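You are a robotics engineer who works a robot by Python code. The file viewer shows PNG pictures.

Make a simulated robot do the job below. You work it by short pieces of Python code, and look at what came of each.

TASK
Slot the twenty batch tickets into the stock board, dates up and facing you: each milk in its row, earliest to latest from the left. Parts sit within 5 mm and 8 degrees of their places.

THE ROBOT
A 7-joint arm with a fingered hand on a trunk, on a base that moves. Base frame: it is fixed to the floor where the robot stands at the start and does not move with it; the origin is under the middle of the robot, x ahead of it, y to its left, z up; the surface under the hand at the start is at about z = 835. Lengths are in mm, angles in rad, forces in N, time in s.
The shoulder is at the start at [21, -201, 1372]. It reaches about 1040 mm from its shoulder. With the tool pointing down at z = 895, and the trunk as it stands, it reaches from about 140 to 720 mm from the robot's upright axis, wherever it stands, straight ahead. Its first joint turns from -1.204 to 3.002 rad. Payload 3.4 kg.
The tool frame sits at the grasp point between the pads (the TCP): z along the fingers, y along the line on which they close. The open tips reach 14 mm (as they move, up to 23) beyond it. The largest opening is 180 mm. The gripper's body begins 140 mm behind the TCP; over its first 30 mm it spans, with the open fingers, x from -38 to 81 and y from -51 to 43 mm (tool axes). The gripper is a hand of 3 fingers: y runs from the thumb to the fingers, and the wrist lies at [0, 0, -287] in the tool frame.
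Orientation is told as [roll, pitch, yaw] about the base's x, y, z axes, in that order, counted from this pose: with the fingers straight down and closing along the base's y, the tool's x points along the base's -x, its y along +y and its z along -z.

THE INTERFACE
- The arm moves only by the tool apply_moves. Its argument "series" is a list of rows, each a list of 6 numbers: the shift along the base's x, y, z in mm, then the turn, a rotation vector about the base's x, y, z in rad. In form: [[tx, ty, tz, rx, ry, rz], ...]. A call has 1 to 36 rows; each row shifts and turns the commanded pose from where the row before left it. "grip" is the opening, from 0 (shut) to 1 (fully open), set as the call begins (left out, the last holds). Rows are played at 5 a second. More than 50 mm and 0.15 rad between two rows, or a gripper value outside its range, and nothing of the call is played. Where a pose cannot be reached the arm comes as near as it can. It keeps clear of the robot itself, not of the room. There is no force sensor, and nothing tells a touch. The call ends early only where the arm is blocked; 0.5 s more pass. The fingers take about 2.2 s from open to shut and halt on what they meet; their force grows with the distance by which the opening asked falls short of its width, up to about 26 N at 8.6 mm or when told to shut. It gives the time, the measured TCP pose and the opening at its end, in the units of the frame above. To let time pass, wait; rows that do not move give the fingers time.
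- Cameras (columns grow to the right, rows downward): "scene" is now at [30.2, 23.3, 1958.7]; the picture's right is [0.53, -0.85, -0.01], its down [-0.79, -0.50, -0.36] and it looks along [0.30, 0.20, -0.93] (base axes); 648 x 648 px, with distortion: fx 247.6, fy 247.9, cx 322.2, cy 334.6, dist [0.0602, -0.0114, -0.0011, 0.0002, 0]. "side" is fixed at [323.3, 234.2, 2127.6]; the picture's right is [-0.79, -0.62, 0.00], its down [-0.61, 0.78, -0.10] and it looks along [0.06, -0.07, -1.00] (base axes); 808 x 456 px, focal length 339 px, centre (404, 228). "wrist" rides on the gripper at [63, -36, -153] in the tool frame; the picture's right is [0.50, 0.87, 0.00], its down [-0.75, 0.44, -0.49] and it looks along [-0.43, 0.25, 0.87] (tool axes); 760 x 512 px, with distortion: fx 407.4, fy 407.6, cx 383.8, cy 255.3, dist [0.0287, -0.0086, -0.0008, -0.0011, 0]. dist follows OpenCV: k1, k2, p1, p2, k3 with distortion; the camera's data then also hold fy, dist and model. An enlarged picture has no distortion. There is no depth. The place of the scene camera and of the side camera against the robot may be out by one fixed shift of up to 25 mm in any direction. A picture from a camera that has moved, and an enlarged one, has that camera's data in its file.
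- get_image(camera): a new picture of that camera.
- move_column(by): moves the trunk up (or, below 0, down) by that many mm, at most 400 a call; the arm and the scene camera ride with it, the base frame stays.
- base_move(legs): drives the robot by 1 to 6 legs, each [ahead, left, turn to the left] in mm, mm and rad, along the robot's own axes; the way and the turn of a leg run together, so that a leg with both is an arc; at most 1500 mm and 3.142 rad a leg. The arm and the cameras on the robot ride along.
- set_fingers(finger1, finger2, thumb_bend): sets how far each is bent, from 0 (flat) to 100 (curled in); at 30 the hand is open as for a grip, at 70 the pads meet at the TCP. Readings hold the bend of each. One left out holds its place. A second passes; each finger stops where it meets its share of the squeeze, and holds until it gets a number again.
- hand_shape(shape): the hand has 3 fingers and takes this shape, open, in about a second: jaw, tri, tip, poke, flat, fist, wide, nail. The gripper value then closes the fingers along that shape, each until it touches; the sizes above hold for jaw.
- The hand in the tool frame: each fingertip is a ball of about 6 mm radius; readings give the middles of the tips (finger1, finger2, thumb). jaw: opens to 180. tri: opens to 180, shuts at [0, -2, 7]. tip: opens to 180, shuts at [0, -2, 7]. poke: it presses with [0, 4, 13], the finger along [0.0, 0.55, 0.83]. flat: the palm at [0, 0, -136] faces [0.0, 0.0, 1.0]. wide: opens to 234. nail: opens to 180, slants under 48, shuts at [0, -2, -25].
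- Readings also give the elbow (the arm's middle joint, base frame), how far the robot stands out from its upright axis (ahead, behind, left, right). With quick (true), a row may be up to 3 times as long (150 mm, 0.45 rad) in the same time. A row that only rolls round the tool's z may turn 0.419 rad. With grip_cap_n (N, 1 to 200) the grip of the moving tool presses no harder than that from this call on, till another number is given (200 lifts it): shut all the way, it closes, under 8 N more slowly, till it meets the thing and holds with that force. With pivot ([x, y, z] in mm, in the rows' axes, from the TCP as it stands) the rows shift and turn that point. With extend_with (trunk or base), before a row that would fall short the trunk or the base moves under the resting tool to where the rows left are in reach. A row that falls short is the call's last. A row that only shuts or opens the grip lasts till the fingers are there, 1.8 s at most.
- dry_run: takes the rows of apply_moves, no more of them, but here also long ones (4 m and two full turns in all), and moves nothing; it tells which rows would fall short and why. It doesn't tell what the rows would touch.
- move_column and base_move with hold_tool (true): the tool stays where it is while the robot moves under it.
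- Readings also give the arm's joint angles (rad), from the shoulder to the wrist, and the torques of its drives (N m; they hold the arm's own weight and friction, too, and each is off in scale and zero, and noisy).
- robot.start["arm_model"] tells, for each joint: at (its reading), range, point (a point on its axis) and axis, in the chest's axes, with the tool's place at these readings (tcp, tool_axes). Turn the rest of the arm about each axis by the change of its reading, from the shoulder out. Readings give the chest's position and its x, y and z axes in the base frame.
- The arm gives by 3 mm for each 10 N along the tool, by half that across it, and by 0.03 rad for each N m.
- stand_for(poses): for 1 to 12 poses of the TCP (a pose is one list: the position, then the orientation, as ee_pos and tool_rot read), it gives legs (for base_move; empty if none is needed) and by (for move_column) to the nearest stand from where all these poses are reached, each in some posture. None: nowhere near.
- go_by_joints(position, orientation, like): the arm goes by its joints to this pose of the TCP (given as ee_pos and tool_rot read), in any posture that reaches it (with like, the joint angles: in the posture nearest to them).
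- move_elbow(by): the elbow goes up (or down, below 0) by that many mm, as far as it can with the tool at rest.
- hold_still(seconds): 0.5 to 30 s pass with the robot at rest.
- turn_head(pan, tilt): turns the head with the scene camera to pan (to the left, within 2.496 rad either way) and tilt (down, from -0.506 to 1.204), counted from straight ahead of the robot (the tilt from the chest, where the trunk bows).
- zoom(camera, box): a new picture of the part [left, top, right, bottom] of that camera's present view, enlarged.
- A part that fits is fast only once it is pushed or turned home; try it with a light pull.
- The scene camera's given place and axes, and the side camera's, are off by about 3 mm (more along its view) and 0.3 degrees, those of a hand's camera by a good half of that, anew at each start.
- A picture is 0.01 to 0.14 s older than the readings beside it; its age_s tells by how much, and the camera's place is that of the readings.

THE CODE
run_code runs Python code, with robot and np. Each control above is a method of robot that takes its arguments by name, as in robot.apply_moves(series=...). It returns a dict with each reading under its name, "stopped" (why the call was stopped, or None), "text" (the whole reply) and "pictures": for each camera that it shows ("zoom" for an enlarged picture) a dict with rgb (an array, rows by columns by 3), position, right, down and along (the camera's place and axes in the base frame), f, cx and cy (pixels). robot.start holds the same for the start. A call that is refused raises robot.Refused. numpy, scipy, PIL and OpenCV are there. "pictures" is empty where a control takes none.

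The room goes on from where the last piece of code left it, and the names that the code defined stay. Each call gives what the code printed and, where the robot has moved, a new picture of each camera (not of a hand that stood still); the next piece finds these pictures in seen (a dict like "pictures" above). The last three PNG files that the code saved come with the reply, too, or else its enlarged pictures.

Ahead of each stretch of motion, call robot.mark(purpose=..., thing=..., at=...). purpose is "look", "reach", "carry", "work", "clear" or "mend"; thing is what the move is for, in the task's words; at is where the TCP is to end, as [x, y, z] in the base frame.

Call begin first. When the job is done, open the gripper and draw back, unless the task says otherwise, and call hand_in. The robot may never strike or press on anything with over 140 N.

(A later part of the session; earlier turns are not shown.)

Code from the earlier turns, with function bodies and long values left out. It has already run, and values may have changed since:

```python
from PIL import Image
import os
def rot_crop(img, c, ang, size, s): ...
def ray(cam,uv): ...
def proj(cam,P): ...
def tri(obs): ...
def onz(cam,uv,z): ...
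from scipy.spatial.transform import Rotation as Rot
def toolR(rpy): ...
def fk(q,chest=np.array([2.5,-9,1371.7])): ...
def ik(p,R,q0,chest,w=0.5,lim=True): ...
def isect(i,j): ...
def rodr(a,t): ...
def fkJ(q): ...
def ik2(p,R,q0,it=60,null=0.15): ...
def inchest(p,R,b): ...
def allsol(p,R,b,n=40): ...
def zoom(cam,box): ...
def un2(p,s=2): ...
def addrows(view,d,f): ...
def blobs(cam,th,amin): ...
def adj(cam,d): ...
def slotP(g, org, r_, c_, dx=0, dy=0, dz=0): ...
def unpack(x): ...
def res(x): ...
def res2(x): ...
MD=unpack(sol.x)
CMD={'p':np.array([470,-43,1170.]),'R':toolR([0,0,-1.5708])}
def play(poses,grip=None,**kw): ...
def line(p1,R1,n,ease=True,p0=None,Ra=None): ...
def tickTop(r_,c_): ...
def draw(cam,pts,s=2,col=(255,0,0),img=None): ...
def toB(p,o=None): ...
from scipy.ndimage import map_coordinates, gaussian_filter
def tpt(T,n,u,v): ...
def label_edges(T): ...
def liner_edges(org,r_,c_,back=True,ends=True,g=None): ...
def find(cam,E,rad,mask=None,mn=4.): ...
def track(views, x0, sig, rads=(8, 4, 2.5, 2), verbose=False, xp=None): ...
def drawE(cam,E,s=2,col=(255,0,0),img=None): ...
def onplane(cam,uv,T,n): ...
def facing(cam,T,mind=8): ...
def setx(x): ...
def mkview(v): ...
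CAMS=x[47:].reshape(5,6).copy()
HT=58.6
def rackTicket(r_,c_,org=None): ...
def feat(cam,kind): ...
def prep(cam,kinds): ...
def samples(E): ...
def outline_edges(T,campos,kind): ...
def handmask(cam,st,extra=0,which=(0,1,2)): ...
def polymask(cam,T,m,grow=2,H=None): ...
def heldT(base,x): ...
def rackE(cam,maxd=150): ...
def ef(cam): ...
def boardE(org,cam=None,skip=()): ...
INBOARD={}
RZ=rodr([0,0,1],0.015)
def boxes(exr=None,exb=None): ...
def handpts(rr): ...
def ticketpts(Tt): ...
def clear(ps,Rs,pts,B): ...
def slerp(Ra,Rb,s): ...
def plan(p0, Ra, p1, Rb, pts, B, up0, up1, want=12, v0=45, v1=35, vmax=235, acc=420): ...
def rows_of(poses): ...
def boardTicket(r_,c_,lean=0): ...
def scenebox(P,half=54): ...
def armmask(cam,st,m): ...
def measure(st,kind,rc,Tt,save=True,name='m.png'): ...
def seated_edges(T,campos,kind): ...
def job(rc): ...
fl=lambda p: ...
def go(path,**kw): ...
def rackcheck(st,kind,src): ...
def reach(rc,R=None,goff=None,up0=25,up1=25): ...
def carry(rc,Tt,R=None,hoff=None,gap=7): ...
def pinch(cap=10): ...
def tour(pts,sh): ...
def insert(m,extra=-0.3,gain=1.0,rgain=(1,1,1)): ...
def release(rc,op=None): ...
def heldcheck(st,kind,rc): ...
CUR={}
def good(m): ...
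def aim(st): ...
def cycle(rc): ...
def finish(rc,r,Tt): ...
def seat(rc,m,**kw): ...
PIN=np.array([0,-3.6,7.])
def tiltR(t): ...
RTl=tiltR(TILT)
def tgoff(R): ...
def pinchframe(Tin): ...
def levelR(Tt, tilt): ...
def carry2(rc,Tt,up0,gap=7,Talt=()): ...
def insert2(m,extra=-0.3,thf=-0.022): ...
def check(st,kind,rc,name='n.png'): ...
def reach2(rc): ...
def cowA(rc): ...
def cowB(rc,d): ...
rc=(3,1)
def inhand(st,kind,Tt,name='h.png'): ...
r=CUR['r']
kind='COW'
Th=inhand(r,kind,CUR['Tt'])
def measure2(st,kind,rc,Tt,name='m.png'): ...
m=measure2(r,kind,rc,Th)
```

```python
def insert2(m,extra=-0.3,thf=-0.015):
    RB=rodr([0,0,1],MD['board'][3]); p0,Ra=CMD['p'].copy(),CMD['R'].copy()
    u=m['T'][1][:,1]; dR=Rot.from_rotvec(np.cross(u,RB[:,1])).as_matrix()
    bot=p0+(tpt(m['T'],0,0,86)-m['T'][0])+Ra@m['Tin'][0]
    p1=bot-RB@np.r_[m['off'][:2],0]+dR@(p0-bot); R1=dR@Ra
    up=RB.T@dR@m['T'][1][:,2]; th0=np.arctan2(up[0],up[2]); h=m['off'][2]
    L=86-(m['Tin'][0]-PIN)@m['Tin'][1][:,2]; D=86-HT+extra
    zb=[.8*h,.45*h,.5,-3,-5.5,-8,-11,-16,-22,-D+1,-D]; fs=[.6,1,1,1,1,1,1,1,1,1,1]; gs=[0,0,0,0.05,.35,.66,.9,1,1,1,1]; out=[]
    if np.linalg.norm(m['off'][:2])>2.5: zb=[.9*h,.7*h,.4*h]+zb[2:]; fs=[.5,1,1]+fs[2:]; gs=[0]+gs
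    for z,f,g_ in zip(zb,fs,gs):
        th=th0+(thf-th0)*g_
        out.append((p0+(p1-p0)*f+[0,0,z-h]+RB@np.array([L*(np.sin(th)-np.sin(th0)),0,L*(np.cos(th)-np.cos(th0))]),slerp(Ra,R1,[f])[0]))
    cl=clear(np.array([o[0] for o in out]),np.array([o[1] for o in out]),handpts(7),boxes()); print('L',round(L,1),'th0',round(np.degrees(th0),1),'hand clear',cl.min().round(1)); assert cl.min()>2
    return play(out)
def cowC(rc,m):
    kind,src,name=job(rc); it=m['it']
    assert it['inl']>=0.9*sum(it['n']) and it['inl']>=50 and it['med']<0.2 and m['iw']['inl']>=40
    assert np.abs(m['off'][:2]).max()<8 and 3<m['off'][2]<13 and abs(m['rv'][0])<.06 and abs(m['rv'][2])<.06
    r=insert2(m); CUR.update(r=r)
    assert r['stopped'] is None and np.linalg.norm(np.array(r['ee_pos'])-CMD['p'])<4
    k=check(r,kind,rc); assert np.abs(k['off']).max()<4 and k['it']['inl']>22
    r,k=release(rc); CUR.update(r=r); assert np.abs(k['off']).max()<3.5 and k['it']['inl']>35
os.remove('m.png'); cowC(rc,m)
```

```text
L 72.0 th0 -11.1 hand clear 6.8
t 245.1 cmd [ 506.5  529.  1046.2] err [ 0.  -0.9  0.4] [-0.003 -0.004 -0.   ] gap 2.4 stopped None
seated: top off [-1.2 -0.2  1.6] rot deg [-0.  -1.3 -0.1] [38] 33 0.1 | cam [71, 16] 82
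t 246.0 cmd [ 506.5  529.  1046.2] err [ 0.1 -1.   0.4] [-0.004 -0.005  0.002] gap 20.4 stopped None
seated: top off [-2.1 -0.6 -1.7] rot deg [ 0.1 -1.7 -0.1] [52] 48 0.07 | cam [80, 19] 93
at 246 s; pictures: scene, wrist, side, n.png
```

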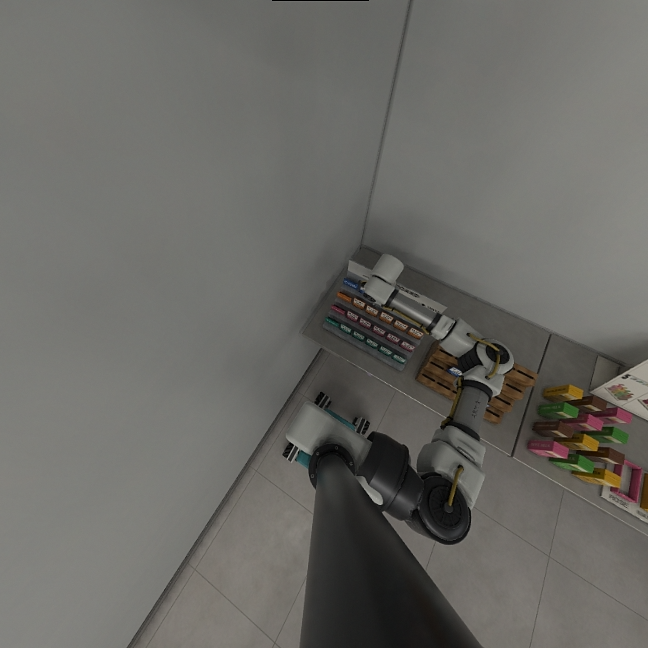

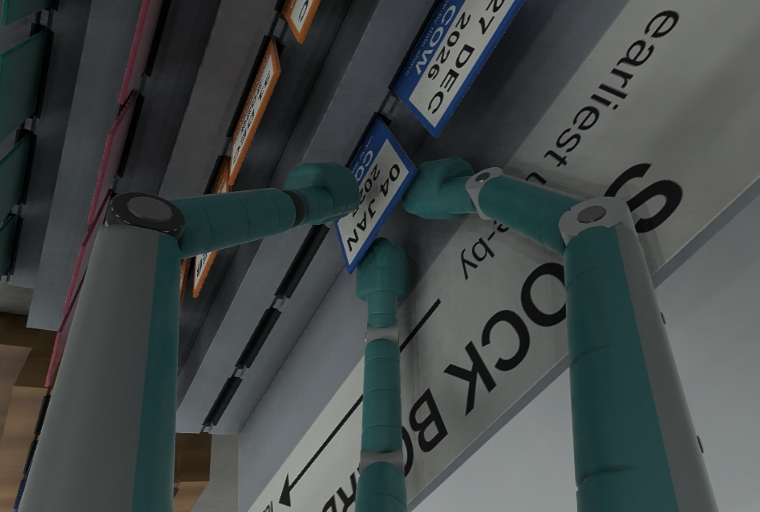

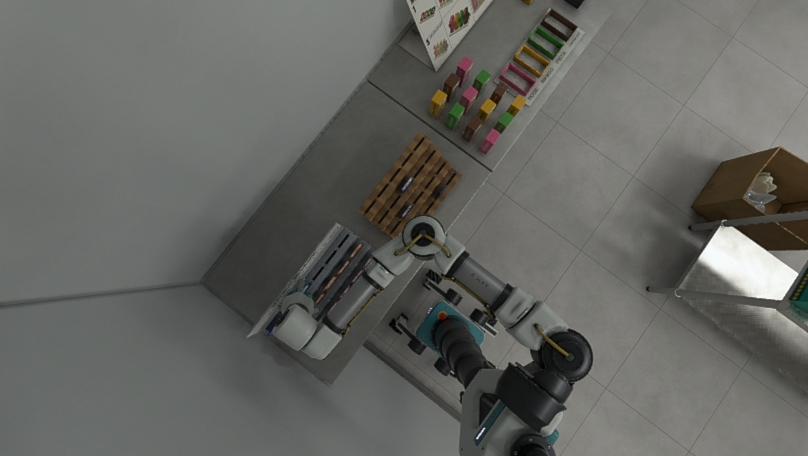

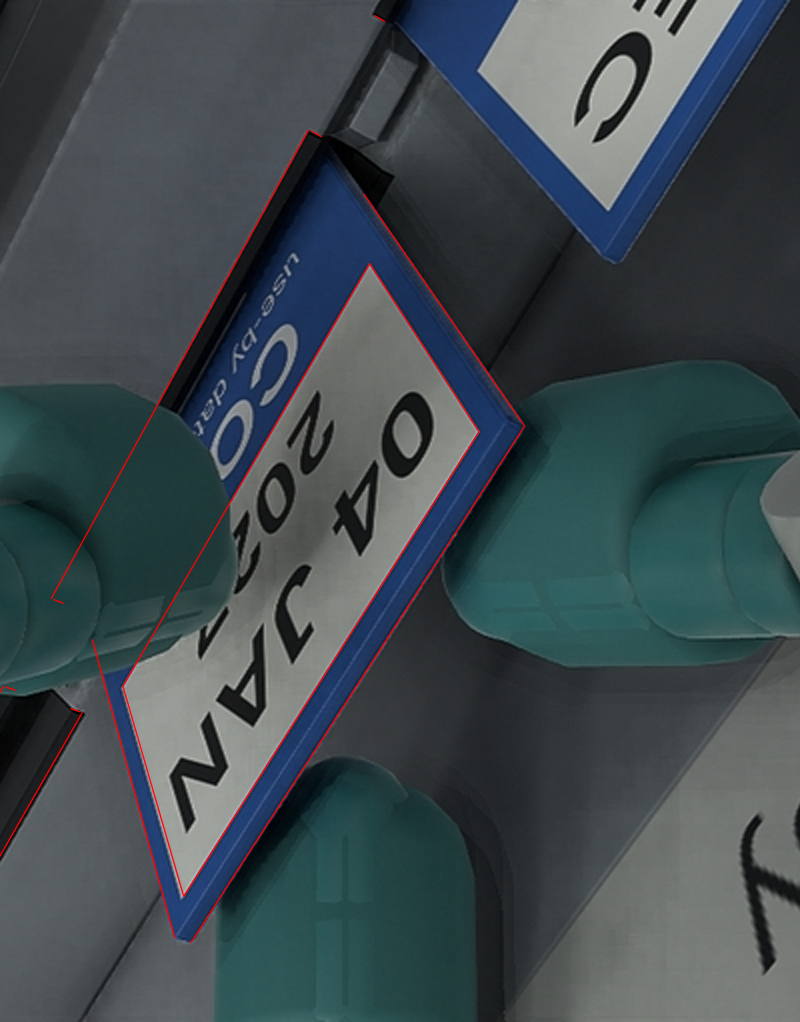

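```python
def cowB(rc,d):
    kind,src,name=job(rc)
    Rk=RTl.T@RZ@rodr([0,1,0],np.radians(-10)); Tt=(PIN+[d[1]*.5+.6,-0.5,0]+Rk[:,2]*(d[2]+.3),Rk); CUR.update(Tt=Tt)
    Ralt=RTl.T@RZ@rodr([0,1,0],np.radians(-3)); Rb=RTl.T@RZ@rodr([0,1,0],np.radians(-13))
    path,inf,hov=carry2(rc,Tt,36,gap=7,Talt=[(PIN+Ralt[:,2]*d[2],Ralt),(PIN+Rb[:,2]*d[2],Rb)]); assert inf['clear']>4
    robot.mark(purpose='carry',thing=name,at=fl(boardTicket(*rc)[0]+tgoff(RTl)))
    r=go(path); CUR.update(r=r)
    Th=inhand(r,kind,Tt); os.remove('h.png'); m=measure2(r,kind,rc,Th); CUR.update(m=m,Th=Th)
    return m
for rc in [(3,2),(3,3)]:
    m=cowA(rc); cowC(rc,m)
```

```text
batch ticket COW 19 MAR 2027 {'rows': 18, 'length': 527, 'clear': 4.4, 'top': 1105}
t 250.1 cmd [413.2 109.3 967. ] err [ 1.8  0.1 -1.8] [-0.004 -0.005  0.003] gap 20.4 stopped None
at rack: ticket top in tool [-1.  -3.6 -5.7] [212] 204 0.31
top from pinch [-3.8 -1.1 12.1]
Traceback (most recent call last):
  File "code58", line 12, in <module>
    m=cowA(rc); cowC(rc,m)
  File "code53", line 30, in cowA
    assert abs(d[0])<3.5 and abs(d[1])<4 and 7<d[2]<16
           ^^^^^^^^^^^^^^^^^^^^^^^^^^^^^^^^^^^^^^^^^^^
AssertionError
at 250 s; pictures: scene, wrist, side, 362_zoom.png
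```

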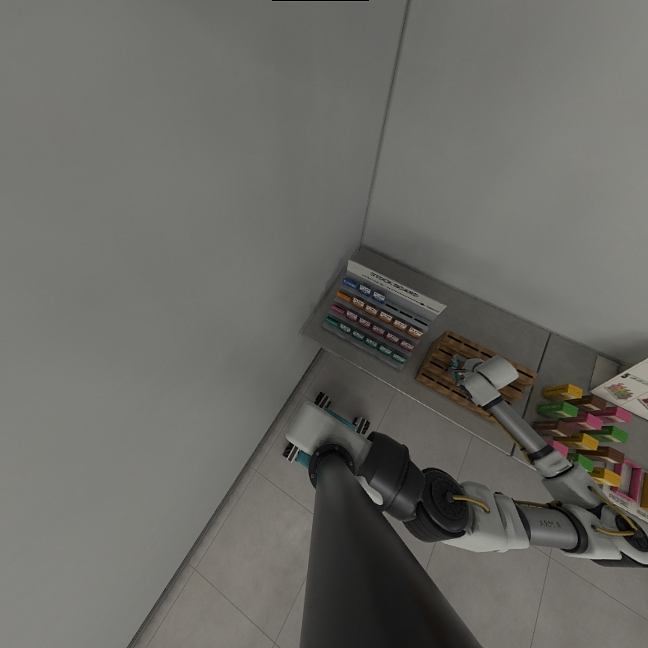

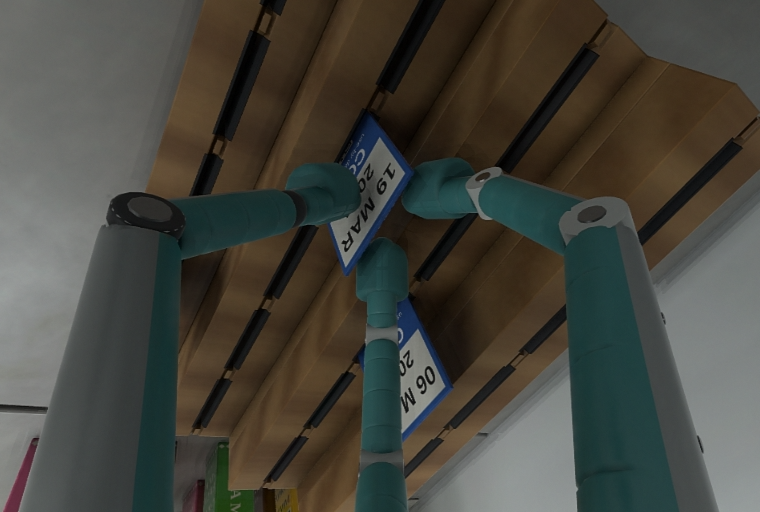

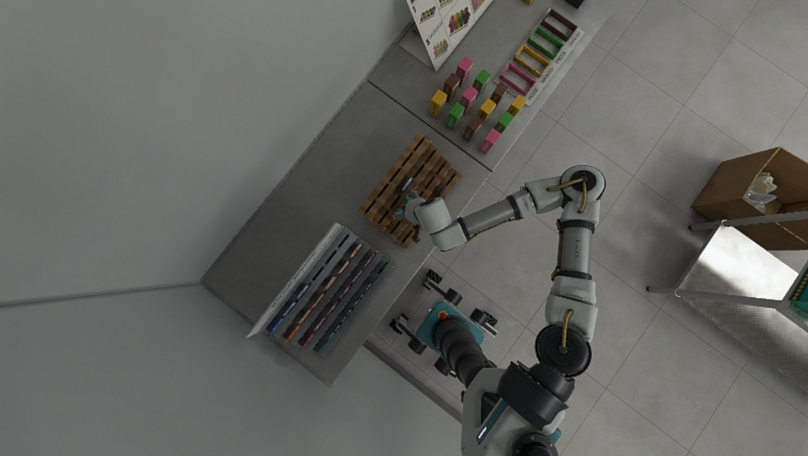

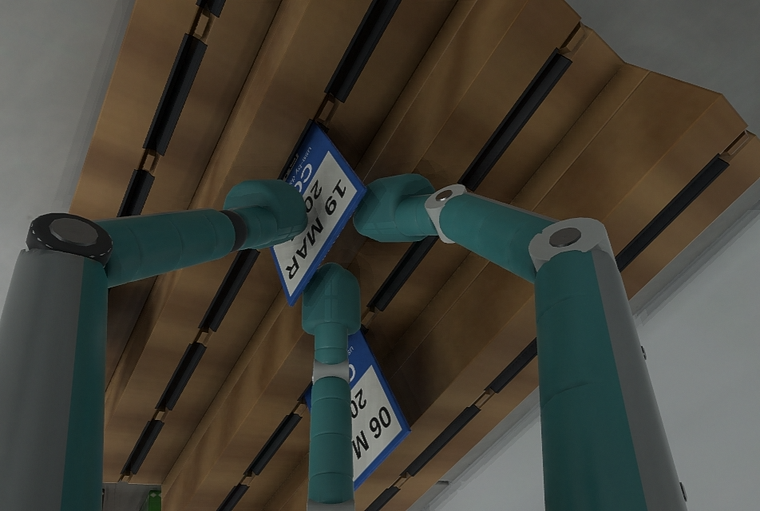

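```python
def pinch2(d):
    sh=np.array([d[0]+0.5,0,0]) if abs(d[0]+0.5)>2 else None
    if sh is None: return pinch()
    p=CMD['p']+sh; r=play([(p,CMD['R'])]*7,grip=0,grip_cap_n=10); print(r['fingertips']); assert r['finger_gap']<5
    return r
def cowA(rc):
    kind,src,name=job(rc); CUR.clear(); CUR.update(rc=rc)
    r=reach2(rc); Tin,wa=rackcheck(r,kind,src); CUR.update(r=r,Tin=Tin); d=pinchframe(Tin); print('top from pinch',d.round(1))
    assert abs(d[0])<5 and abs(d[1])<4 and 7<d[2]<16
    r=pinch2(d); CUR.update(r=r)
    return cowB(rc,d)
rc=(3,2); d=pinchframe(CUR['Tin']); r=pinch2(d); m=cowB(rc,d); cowC(rc,m)
```

```text
t 251.5 cmd [409.9 109.3 967. ] err [ 0.5  0.8 -1.2] [-0.004 -0.004  0.003] gap 2.3 stopped None
[[3.7, 2.0, 6.7], [-4.0, 3.0, 7.4], [-0.1, -6.7, 5.8]]
{'rows': 15, 'length': 469, 'clear': 9.7, 'top': 1125}
t 255.0 cmd [ 497.1  461.5 1079.2] err [ 1.   0.5 -1.2] [-0.001 -0.007  0.003] gap 1.8 stopped None
held: rot deg [  0.  -12.    0.5] top in tool [-0.8 -2.1 -6. ] [65] 63 0.1
wrist [-1.1 -1.4  1.1] [ 0.002 -0.005  0.001] [84, 48] 126 0.13 [0.4 0.4 0.3] | ticket [65] 65 0.11
bottom off [ 4.  -0.6  8.2] rot deg [  0.1 -12.2   0.6] in hand [-0.8 -2.1 -6.1]
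L 72.8 th0 -12.2 hand clear 6.6
t 257.8 cmd [ 507.5  462.3 1045.5] err [ 0.7 -1.  -1.8] [-0.003 -0.003  0.004] gap 1.8 stopped None
seated: top off [-1.4 -0.9 -0.1] rot deg [-0.1 -1.5  0.1] [39] 35 0.09 | cam [63, 16] 74
t 258.9 cmd [ 507.5  462.3 1045.5] err [ 0.9 -1.  -1.7] [-0.003 -0.003  0.004] gap 19.7 stopped None
seated: top off [-2.7 -0.8 -1.7] rot deg [ 0.1 -2.3  0. ] [52] 47 0.08 | cam [68, 19] 81
at 259 s; pictures: scene, wrist, side, m.png, n.png
```

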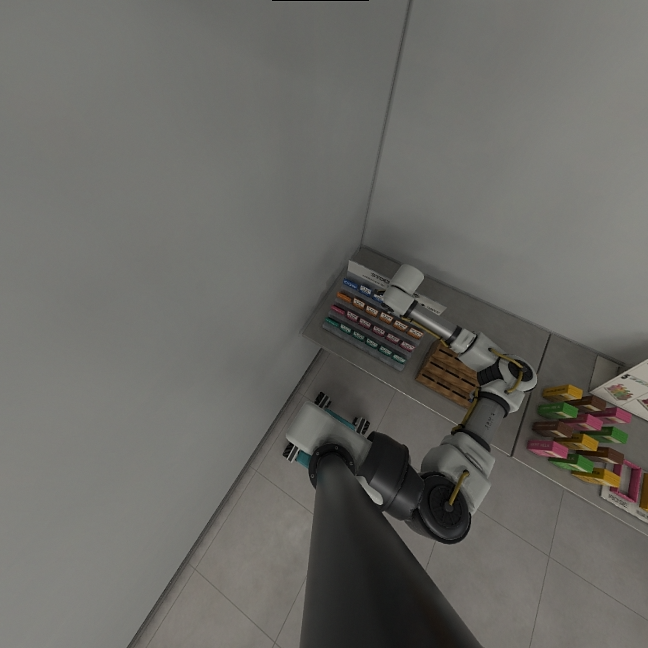

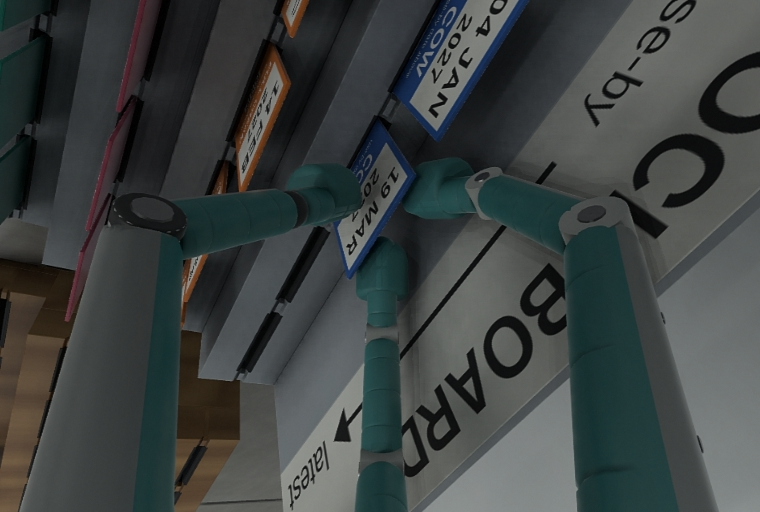

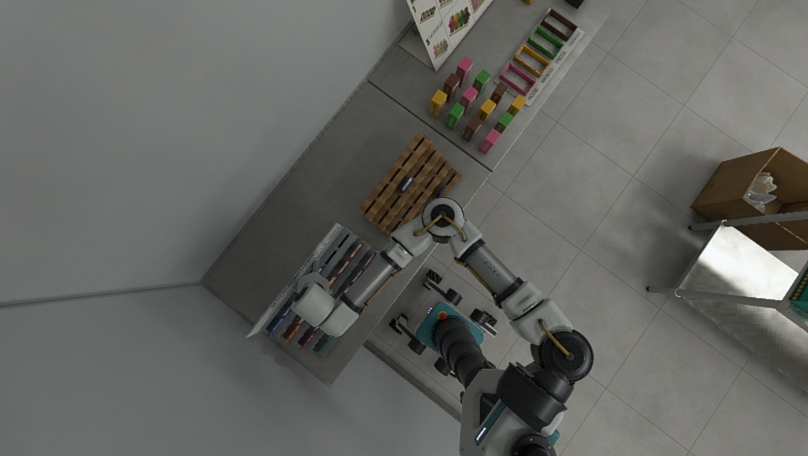

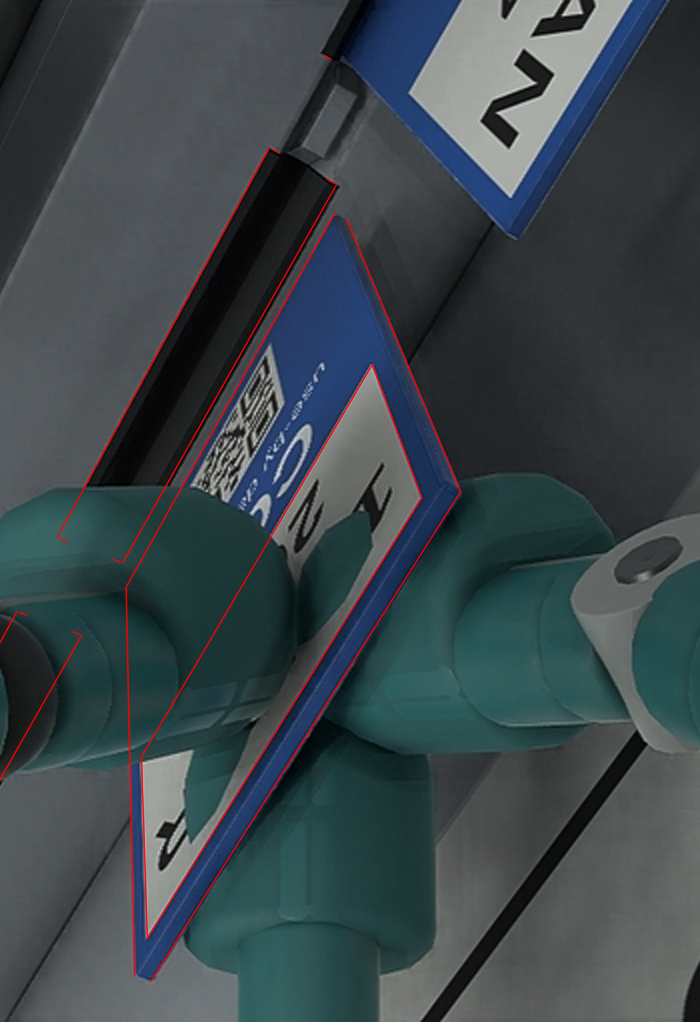

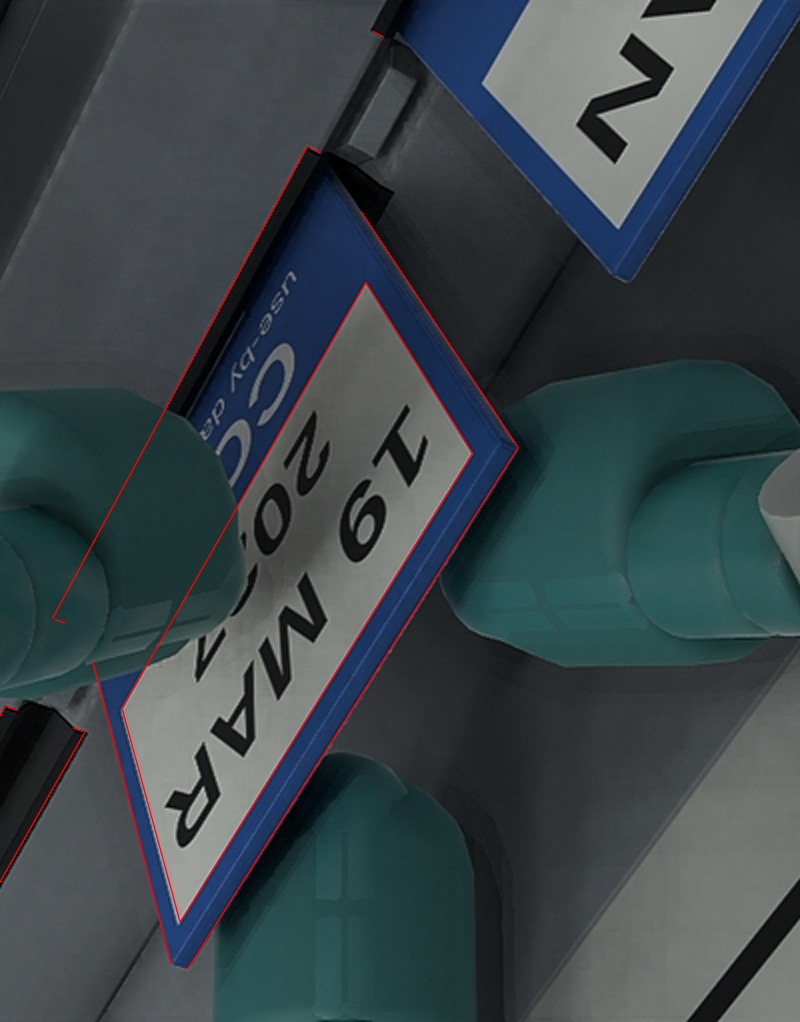

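```python
HOFF=np.array([-2.5,0.8,-0.5])
_tg=tgoff
def tgoff(R): return _tg(R)+[-1.0,0,0.3]
for rc in [(3,3),(3,4)]:
    m=cowA(rc); cowC(rc,m)
os.remove('n.png')
```

```text
batch ticket COW 28 MAR 2027 {'rows': 20, 'length': 616, 'clear': 4.4, 'top': 1103}
t 263.5 cmd [358.1 -27.5 927.3] err [ 3.2 -1.2 -1.4] [-0.004 -0.009  0.004] gap 19.4 stopped None
at rack: ticket top in tool [-0.5 -3.5 -6. ] [130] 109 0.3
top from pinch [-3.8 -0.6 12.4]
t 265.1 cmd [354.8 -27.5 927.3] err [ 0.9 -1.5 -1.5] [-0.004 -0.007  0.004] gap 0.0 stopped None
[[4.5, 4.4, 6.6], [-4.4, 3.9, 7.1], [0.5, -5.5, 7.4]]
{'rows': 17, 'length': 551, 'clear': 11.6, 'top': 1120}
t 269.3 cmd [ 495.7  393.3 1078.8] err [ 0.6 -1.7 -0.7] [-0.006 -0.009  0.004] gap 0.0 stopped None
held: rot deg [  0.  -12.9   1.4] top in tool [ 1.7 -0.5 -5.3] [65] 64 0.1
wrist [-0.1 -1.1  0.2] [ 0.002 -0.002  0.001] [58, 46] 97 0.16 [0.5 0.5 0.3] | ticket [64] 61 0.1
bottom off [ 4.6 -0.2  7.2] rot deg [  0.1 -13.    1.4] in hand [ 1.7 -0.5 -5.3]
L 73.5 th0 -13.0 hand clear 8.3
t 271.9 cmd [ 506.5  393.8 1046.4] err [ 0.6  0.1 -2.8] [-0.008 -0.003  0.003] gap 0.5 stopped None
seated: top off [-1.2  0.4 -1.3] rot deg [-0.3 -1.3 -0. ] [38] 34 0.11 | cam [46, 18] 57
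t 272.9 cmd [ 506.5  393.8 1046.4] err [ 0.3  0.3 -2.8] [-0.006 -0.006  0.003] gap 21.8 stopped None
seated: top off [-2.8  0.  -1.7] rot deg [ 0.1 -2.3  0.1] [54] 49 0.1 | cam [47, 20] 61
batch ticket COW 06 MAY 2027 {'rows': 16, 'length': 446, 'clear': 5.6, 'top': 1108}
t 276.7 cmd [ 465.2   42.1 1007.3] err [ 1.9 -1.1 -1.3] [-0.006 -0.004 -0.001] gap 21.7 stopped None
at rack: ticket top in tool [ 1.  -2.1 -5.5] [189] 182 0.33
top from pinch [-2.4  0.9 12.4]
t 278.7 cmd [ 465.2   42.1 1007.3] err [ 1.3 -1.1 -1.6] [-0.003 -0.002 -0.001] gap 1.4 stopped None
[[5.2, 3.0, 7.2], [-4.0, 3.4, 7.3], [0.1, -7.0, 6.7]]
{'rows': 13, 'length': 372, 'clear': 7.7, 'top': 1122}
t 282.3 cmd [ 496.7  324.6 1078.9] err [ 3.6 -1.9 -2. ] [-0.002 -0.008  0.004] gap 1.4 stopped None
held: rot deg [ -0.3 -12.6   1.8] top in tool [-0.8 -3.  -5.2] [64] 63 0.11
wrist [-0.9 -0.1  0.6] [-0.    -0.001 -0.   ] [31, 32] 63 0.12 [0.9 0.7 0.3] | ticket [63] 62 0.12
bottom off [ 3.7 -3.4  5.5] rot deg [ -0.3 -12.6   1.9] in hand [-0.8 -3.  -5.3]
L 73.7 th0 -12.6 hand clear 7.7
t 284.9 cmd [ 508.   327.7 1048.1] err [ 1.2 -1.4 -1.6] [-0.008 -0.     0.001] gap 1.5 stopped None
seated: top off [-2.9  0.6  1.1] rot deg [-0.1 -2.4 -0.1] [41] 38 0.09 | cam [24, 7] 31
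t 286.1 cmd [ 508.   327.7 1048.1] err [ 1.3 -1.4 -1.6] [-0.008 -0.002  0.001] gap 22.2 stopped None
seated: top off [-2.5  0.7 -1.8] rot deg [ 0.1 -2.1  0.1] [54] 49 0.08 | cam [23, 6] 29
at 286 s; pictures: scene, wrist, side, m.png
```

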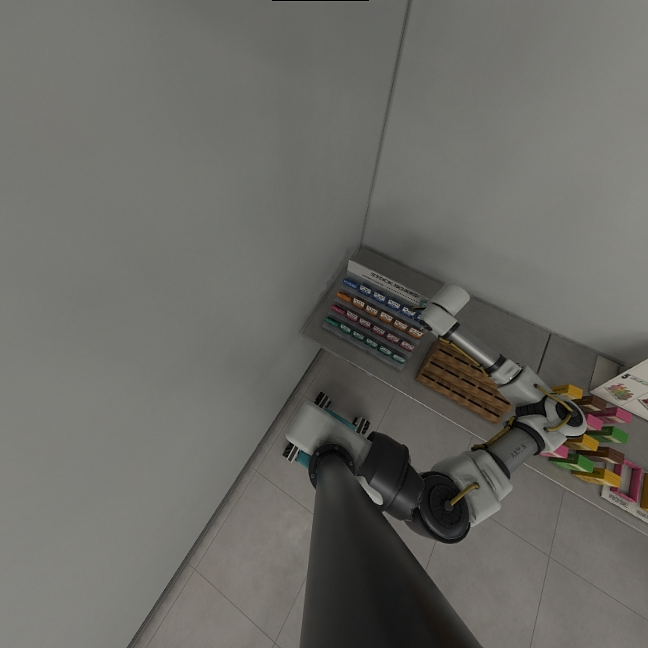

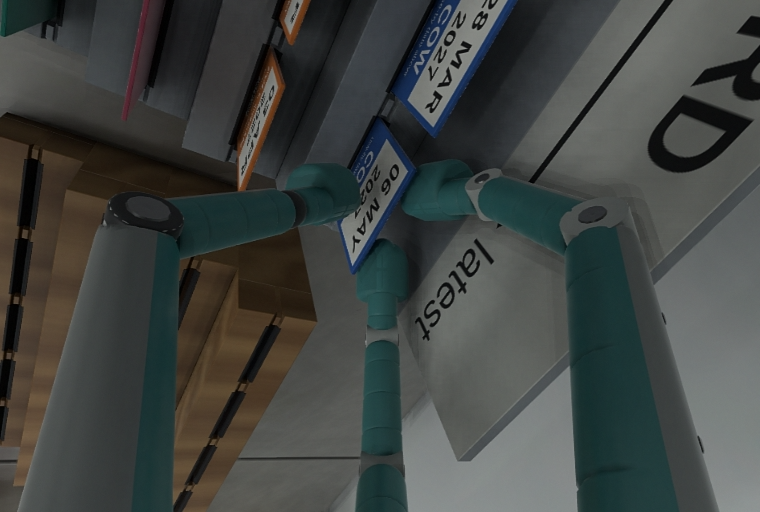

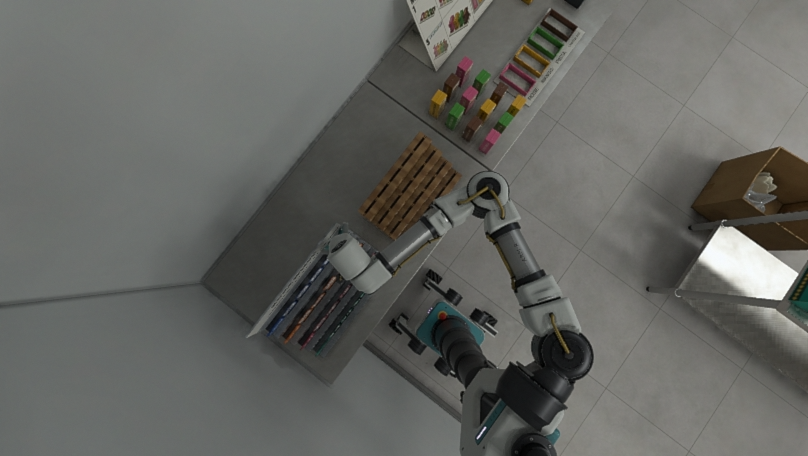

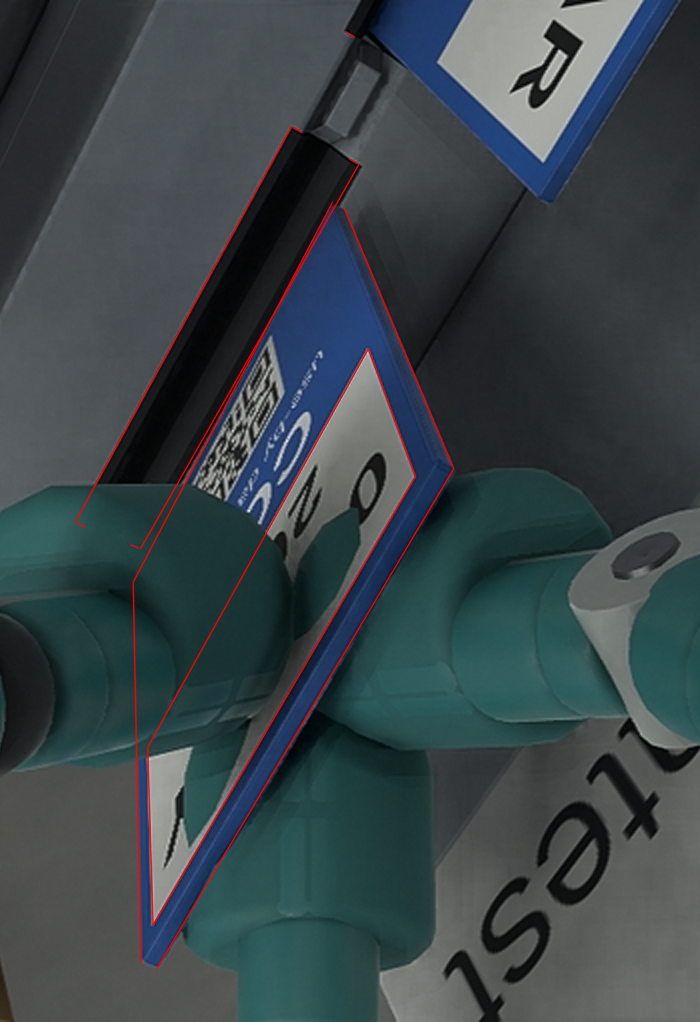

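```python
p0=CMD['p'].copy(); Ra=CMD['R'].copy(); end=np.array([430,60,1200.])
P1=[p0+np.array(d) for d in ([0,0,8],[0,0,22],[-2,0,38],[-12,-10,60],[-28,-32,82],[-42,-60,98],[-50,-80,106])]
print(clear(np.array(P1),np.array([Ra]*len(P1)),handpts(16),boxes()).round(1))
robot.mark(purpose='clear',thing='stock board',at=fl(end))
r=go([(p,Ra) for p in P1])
r=go(line(end,Ra,10),grip=1.0); print(r['text'])
sF=prep(zoom('scene',[312,255,452,395]),('dark','white')); sR=zoom('scene',[400,300,640,540]); dF=zoom('side',[240,120,480,370])
Es=boardE(MD['board'],skip=INBOARD)
sG=[prep(zoom('scene',b),('dark','white')) for b in ([315,265,423,373],[335,275,443,383])]
xs,is_,_=track([((lambda x,s=s:adj(s,x)),lambda x:Es,None) for s in sG],CAMS[3],[2]*3+[.002]*3,rads=(5,3,2)); print(xs,is_['n'],is_['inl'],is_['med'])
for rc in sorted(INBOARD):
    best=None
    for ln in (-.03,0,.03):
        T0=boardTicket(*rc,ln)
        def TT(x):
            Q=RZ@rodr([0,1,0],x[0])@RZ.T; pv=slotP(MD['g'],MD['board'],*rc,0,0,-14); return pv+Q@(T0[0]-pv)+RZ@[0,x[1],x[2]],Q@T0[1]
        xt,it,_=track([((lambda x,s=s:adj(s,xs)),lambda x:label_edges(TT(x)),None) for s in sG],np.zeros(3),[.05,2,5],rads=(4,2.5,2))
        if best is None or (it['inl'],-it['med'])>(best[1]['inl'],-best[1]['med']): best=(TT(xt),it,ln+xt[0])
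    T,it,ln=best; print(rc,job(rc)[2][13:],'centre off',(RZ.T@(tpt(T,0,0,43)-tpt(boardTicket(*rc),0,0,43))).round(1),'lean',round(np.degrees(ln),1),it['inl'],it['med'])
Image.fromarray(rot_crop(sF['rgb'],(325,300),28,(1500,1200),2.6)).save('a.png'); Image.fromarray(dF['rgb']).save('b.png')
```

```text
[-2.3  4.1  6.1 16.2 33.9 51.5 64.2]
t 288.0 cmd [ 458.   247.7 1154.1] err [ 1.8 -1.8 -1.3] [-0.004 -0.005  0.005] gap 22.2 stopped None
t 290.6 cmd [ 430.   60. 1200.] err [ 0.7 -1.6 -0.4] [-0.006 -0.003  0.002] gap 179.5 stopped None
clock: 290.6
ee_pos: [430.7, 58.4, 1199.6]
tool_rot: [0.313, 0.006, -1.585]
finger_gap: 179.5
shape: jaw
bend: [30.0, 30.0, 30.0]
fingertips: [[83.7, 47.7, 7.3], [-84.3, 47.7, 7.1], [-0.4, -96.3, 7.3]]
joint angles: [1.532, 1.283, -1.258, 2.217, 1.47, -1.613, 0.937]
joint torques: [13.47, 2.06, 7.09, -0.04, -0.67, 0.27, 0.0]
elbow: [66.0, -157.5, 1373.2]
joints allow a turn about the tool's z of: [2.094, -3.84]
trunk travel left (down, up): [-478.0, 65.0]
robot x, y, heading: [-99.3, 399.4, 0.01]
stands out: [588.0, 276.0, 250.0, 645.0]
chest position: [-96.9, 394.3, 1370.8]
chest axes: [[1.0, 0.0088, -0.0043], [-0.0088, 0.9999, 0.0055], [0.0043, -0.0054, 1.0]]
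head pan, tilt: [0.562, 1.201]
[-11.861  11.986   8.39    0.001  -0.001  -0.005] [197, 200] 397 0.05
(0, 0) TONED 29 DEC 2026 centre off [ 0.1 -0.2 -1.2] lean 0.2 52 0.08
(0, 1) TONED 08 JAN 2027 centre off [ 0.1 -0.9 -0.5] lean 0.1 52 0.02
(0, 2) TONED 21 JAN 2027 centre off [ 0.1 -0.9 -1.2] lean 0.3 52 0.08
(0, 3) TONED 02 MAR 2027 centre off [ 0.1 -1.  -0.7] lean 0.1 52 0.12
(0, 4) TONED 13 MAY 2027 centre off [-0.9  0.8 -1.4] lean -1.7 52 0.04
(1, 0) SKIMMED 30 DEC 2026 centre off [ 1.  -0.7 -0.7] lean 2.0 52 0.03
(1, 1) SKIMMED 17 JAN 2027 centre off [ 0.2  0.9 -0. ] lean 0.3 52 0.02
(1, 2) SKIMMED 05 FEB 2027 centre off [ 0.2 -0.1 -0.8] lean 0.3 52 0.07
(1, 3) SKIMMED 26 FEB 2027 centre off [ 0.1 -0.7 -1. ] lean 0.2 52 0.14
(1, 4) SKIMMED 11 APR 2027 centre off [ 0.2 -1.  -1. ] lean 0.4 52 0.11
(2, 0) FULL CREAM 24 DEC 2026 centre off [ 0.1 -1.  -0. ] lean 0.2 52 0.02
(2, 1) FULL CREAM 31 DEC 2026 centre off [-1.   1.  -1.1] lean -1.9 52 0.04
(2, 2) FULL CREAM 14 FEB 2027 centre off [ 1.   0.6 -0.5] lean 1.9 52 0.03
(2, 3) FULL CREAM 09 MAR 2027 centre off [-0.7  0.  -1. ] lean -1.3 52 0.09
(2, 4) FULL CREAM 03 APR 2027 centre off [ 0.1 -0.   0. ] lean 0.2 52 0.03
(3, 0) COW 27 DEC 2026 centre off [-1.2 -0.9 -1.2] lean -2.4 52 0.04
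(3, 1) COW 04 JAN 2027 centre off [-0.9 -0.5 -1.3] lean -1.8 52 0.04
(3, 2) COW 19 MAR 2027 centre off [-1.2 -0.7 -1.2] lean -2.3 52 0.05
(3, 3) COW 28 MAR 2027 centre off [-1.2  0.1 -1.3] lean -2.4 52 0.03
(3, 4) COW 06 MAY 2027 centre off [-1.2  0.8 -1.2] lean -2.3 38 0.03
at 291 s; pictures: scene, wrist, side, a.png, b.png
```

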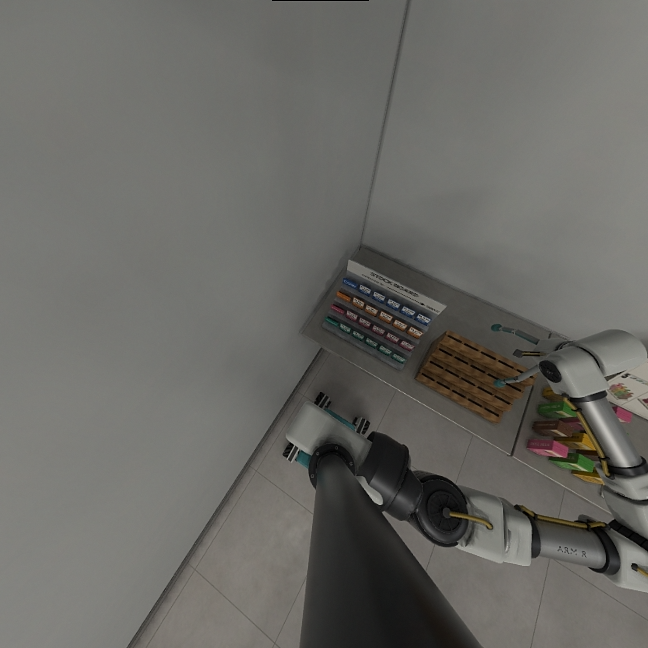

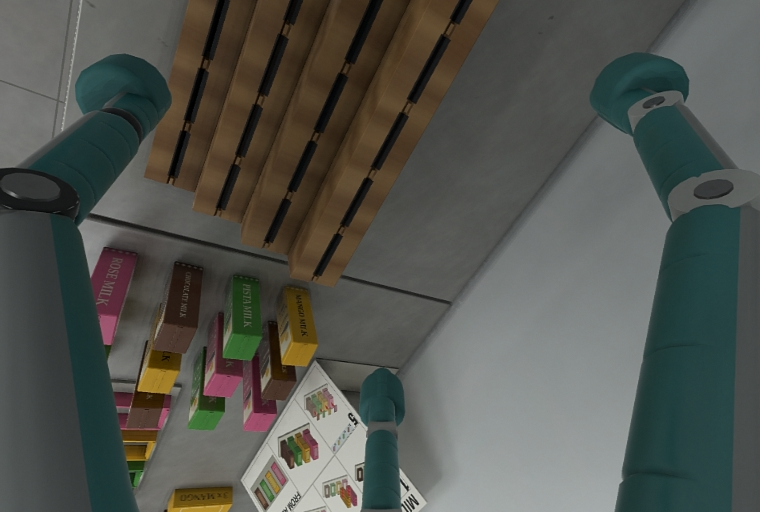

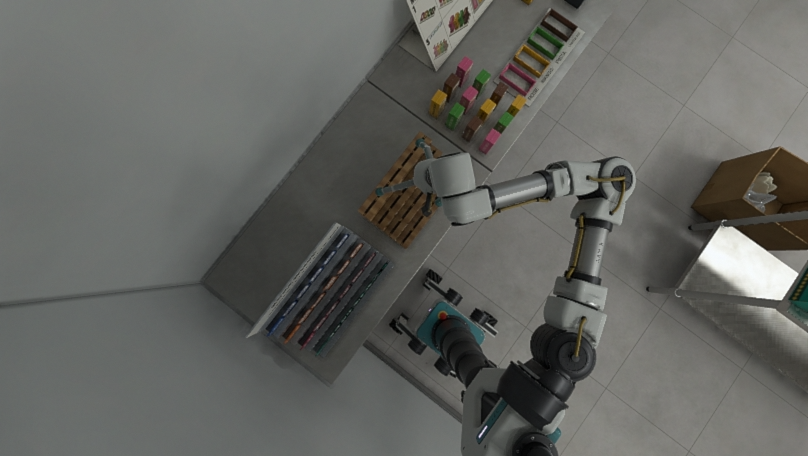

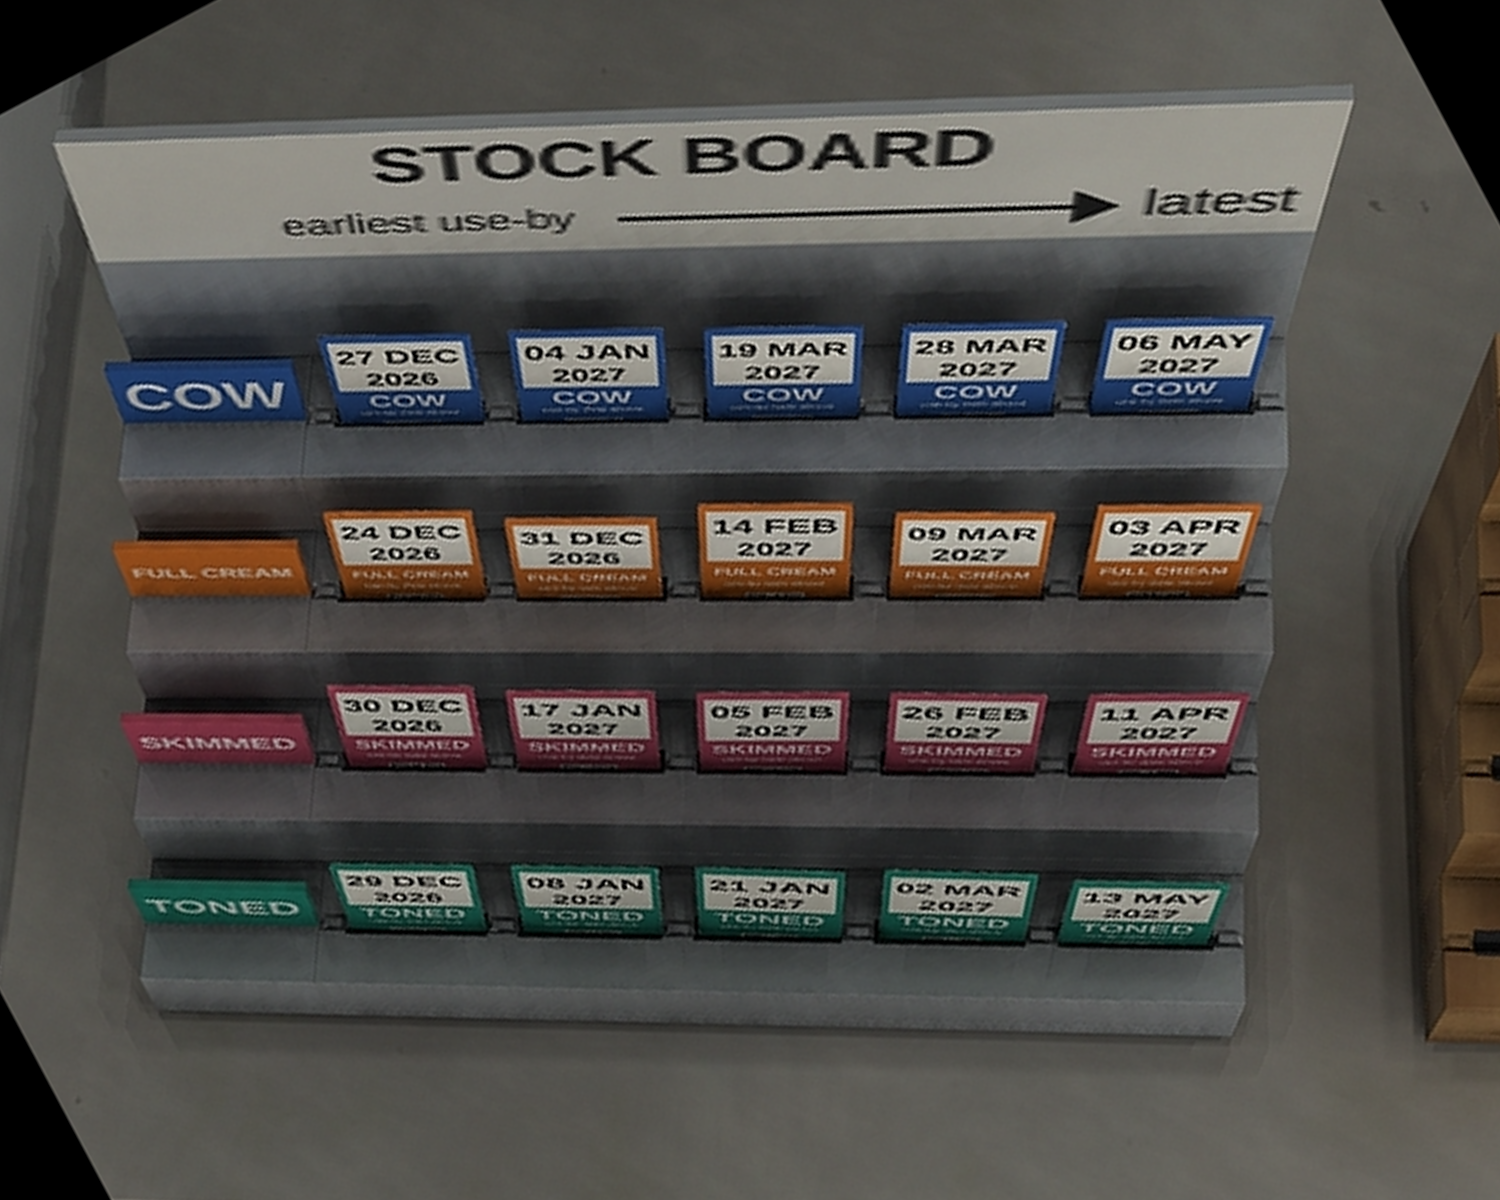

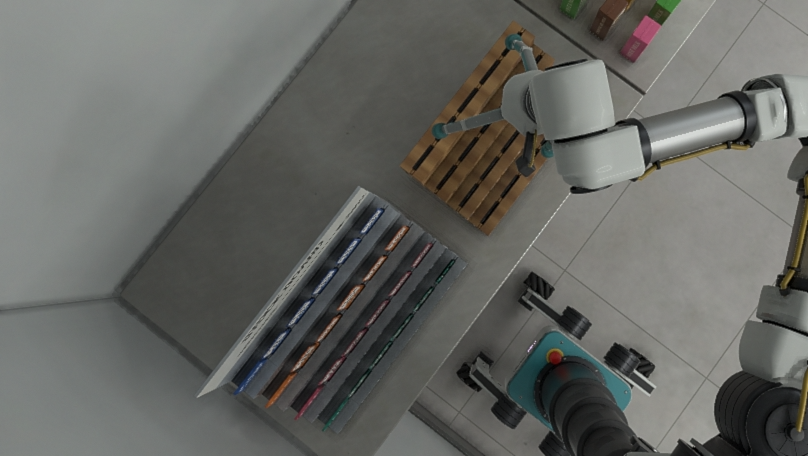

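Request:
hand_in()

```text
Handed in.
```

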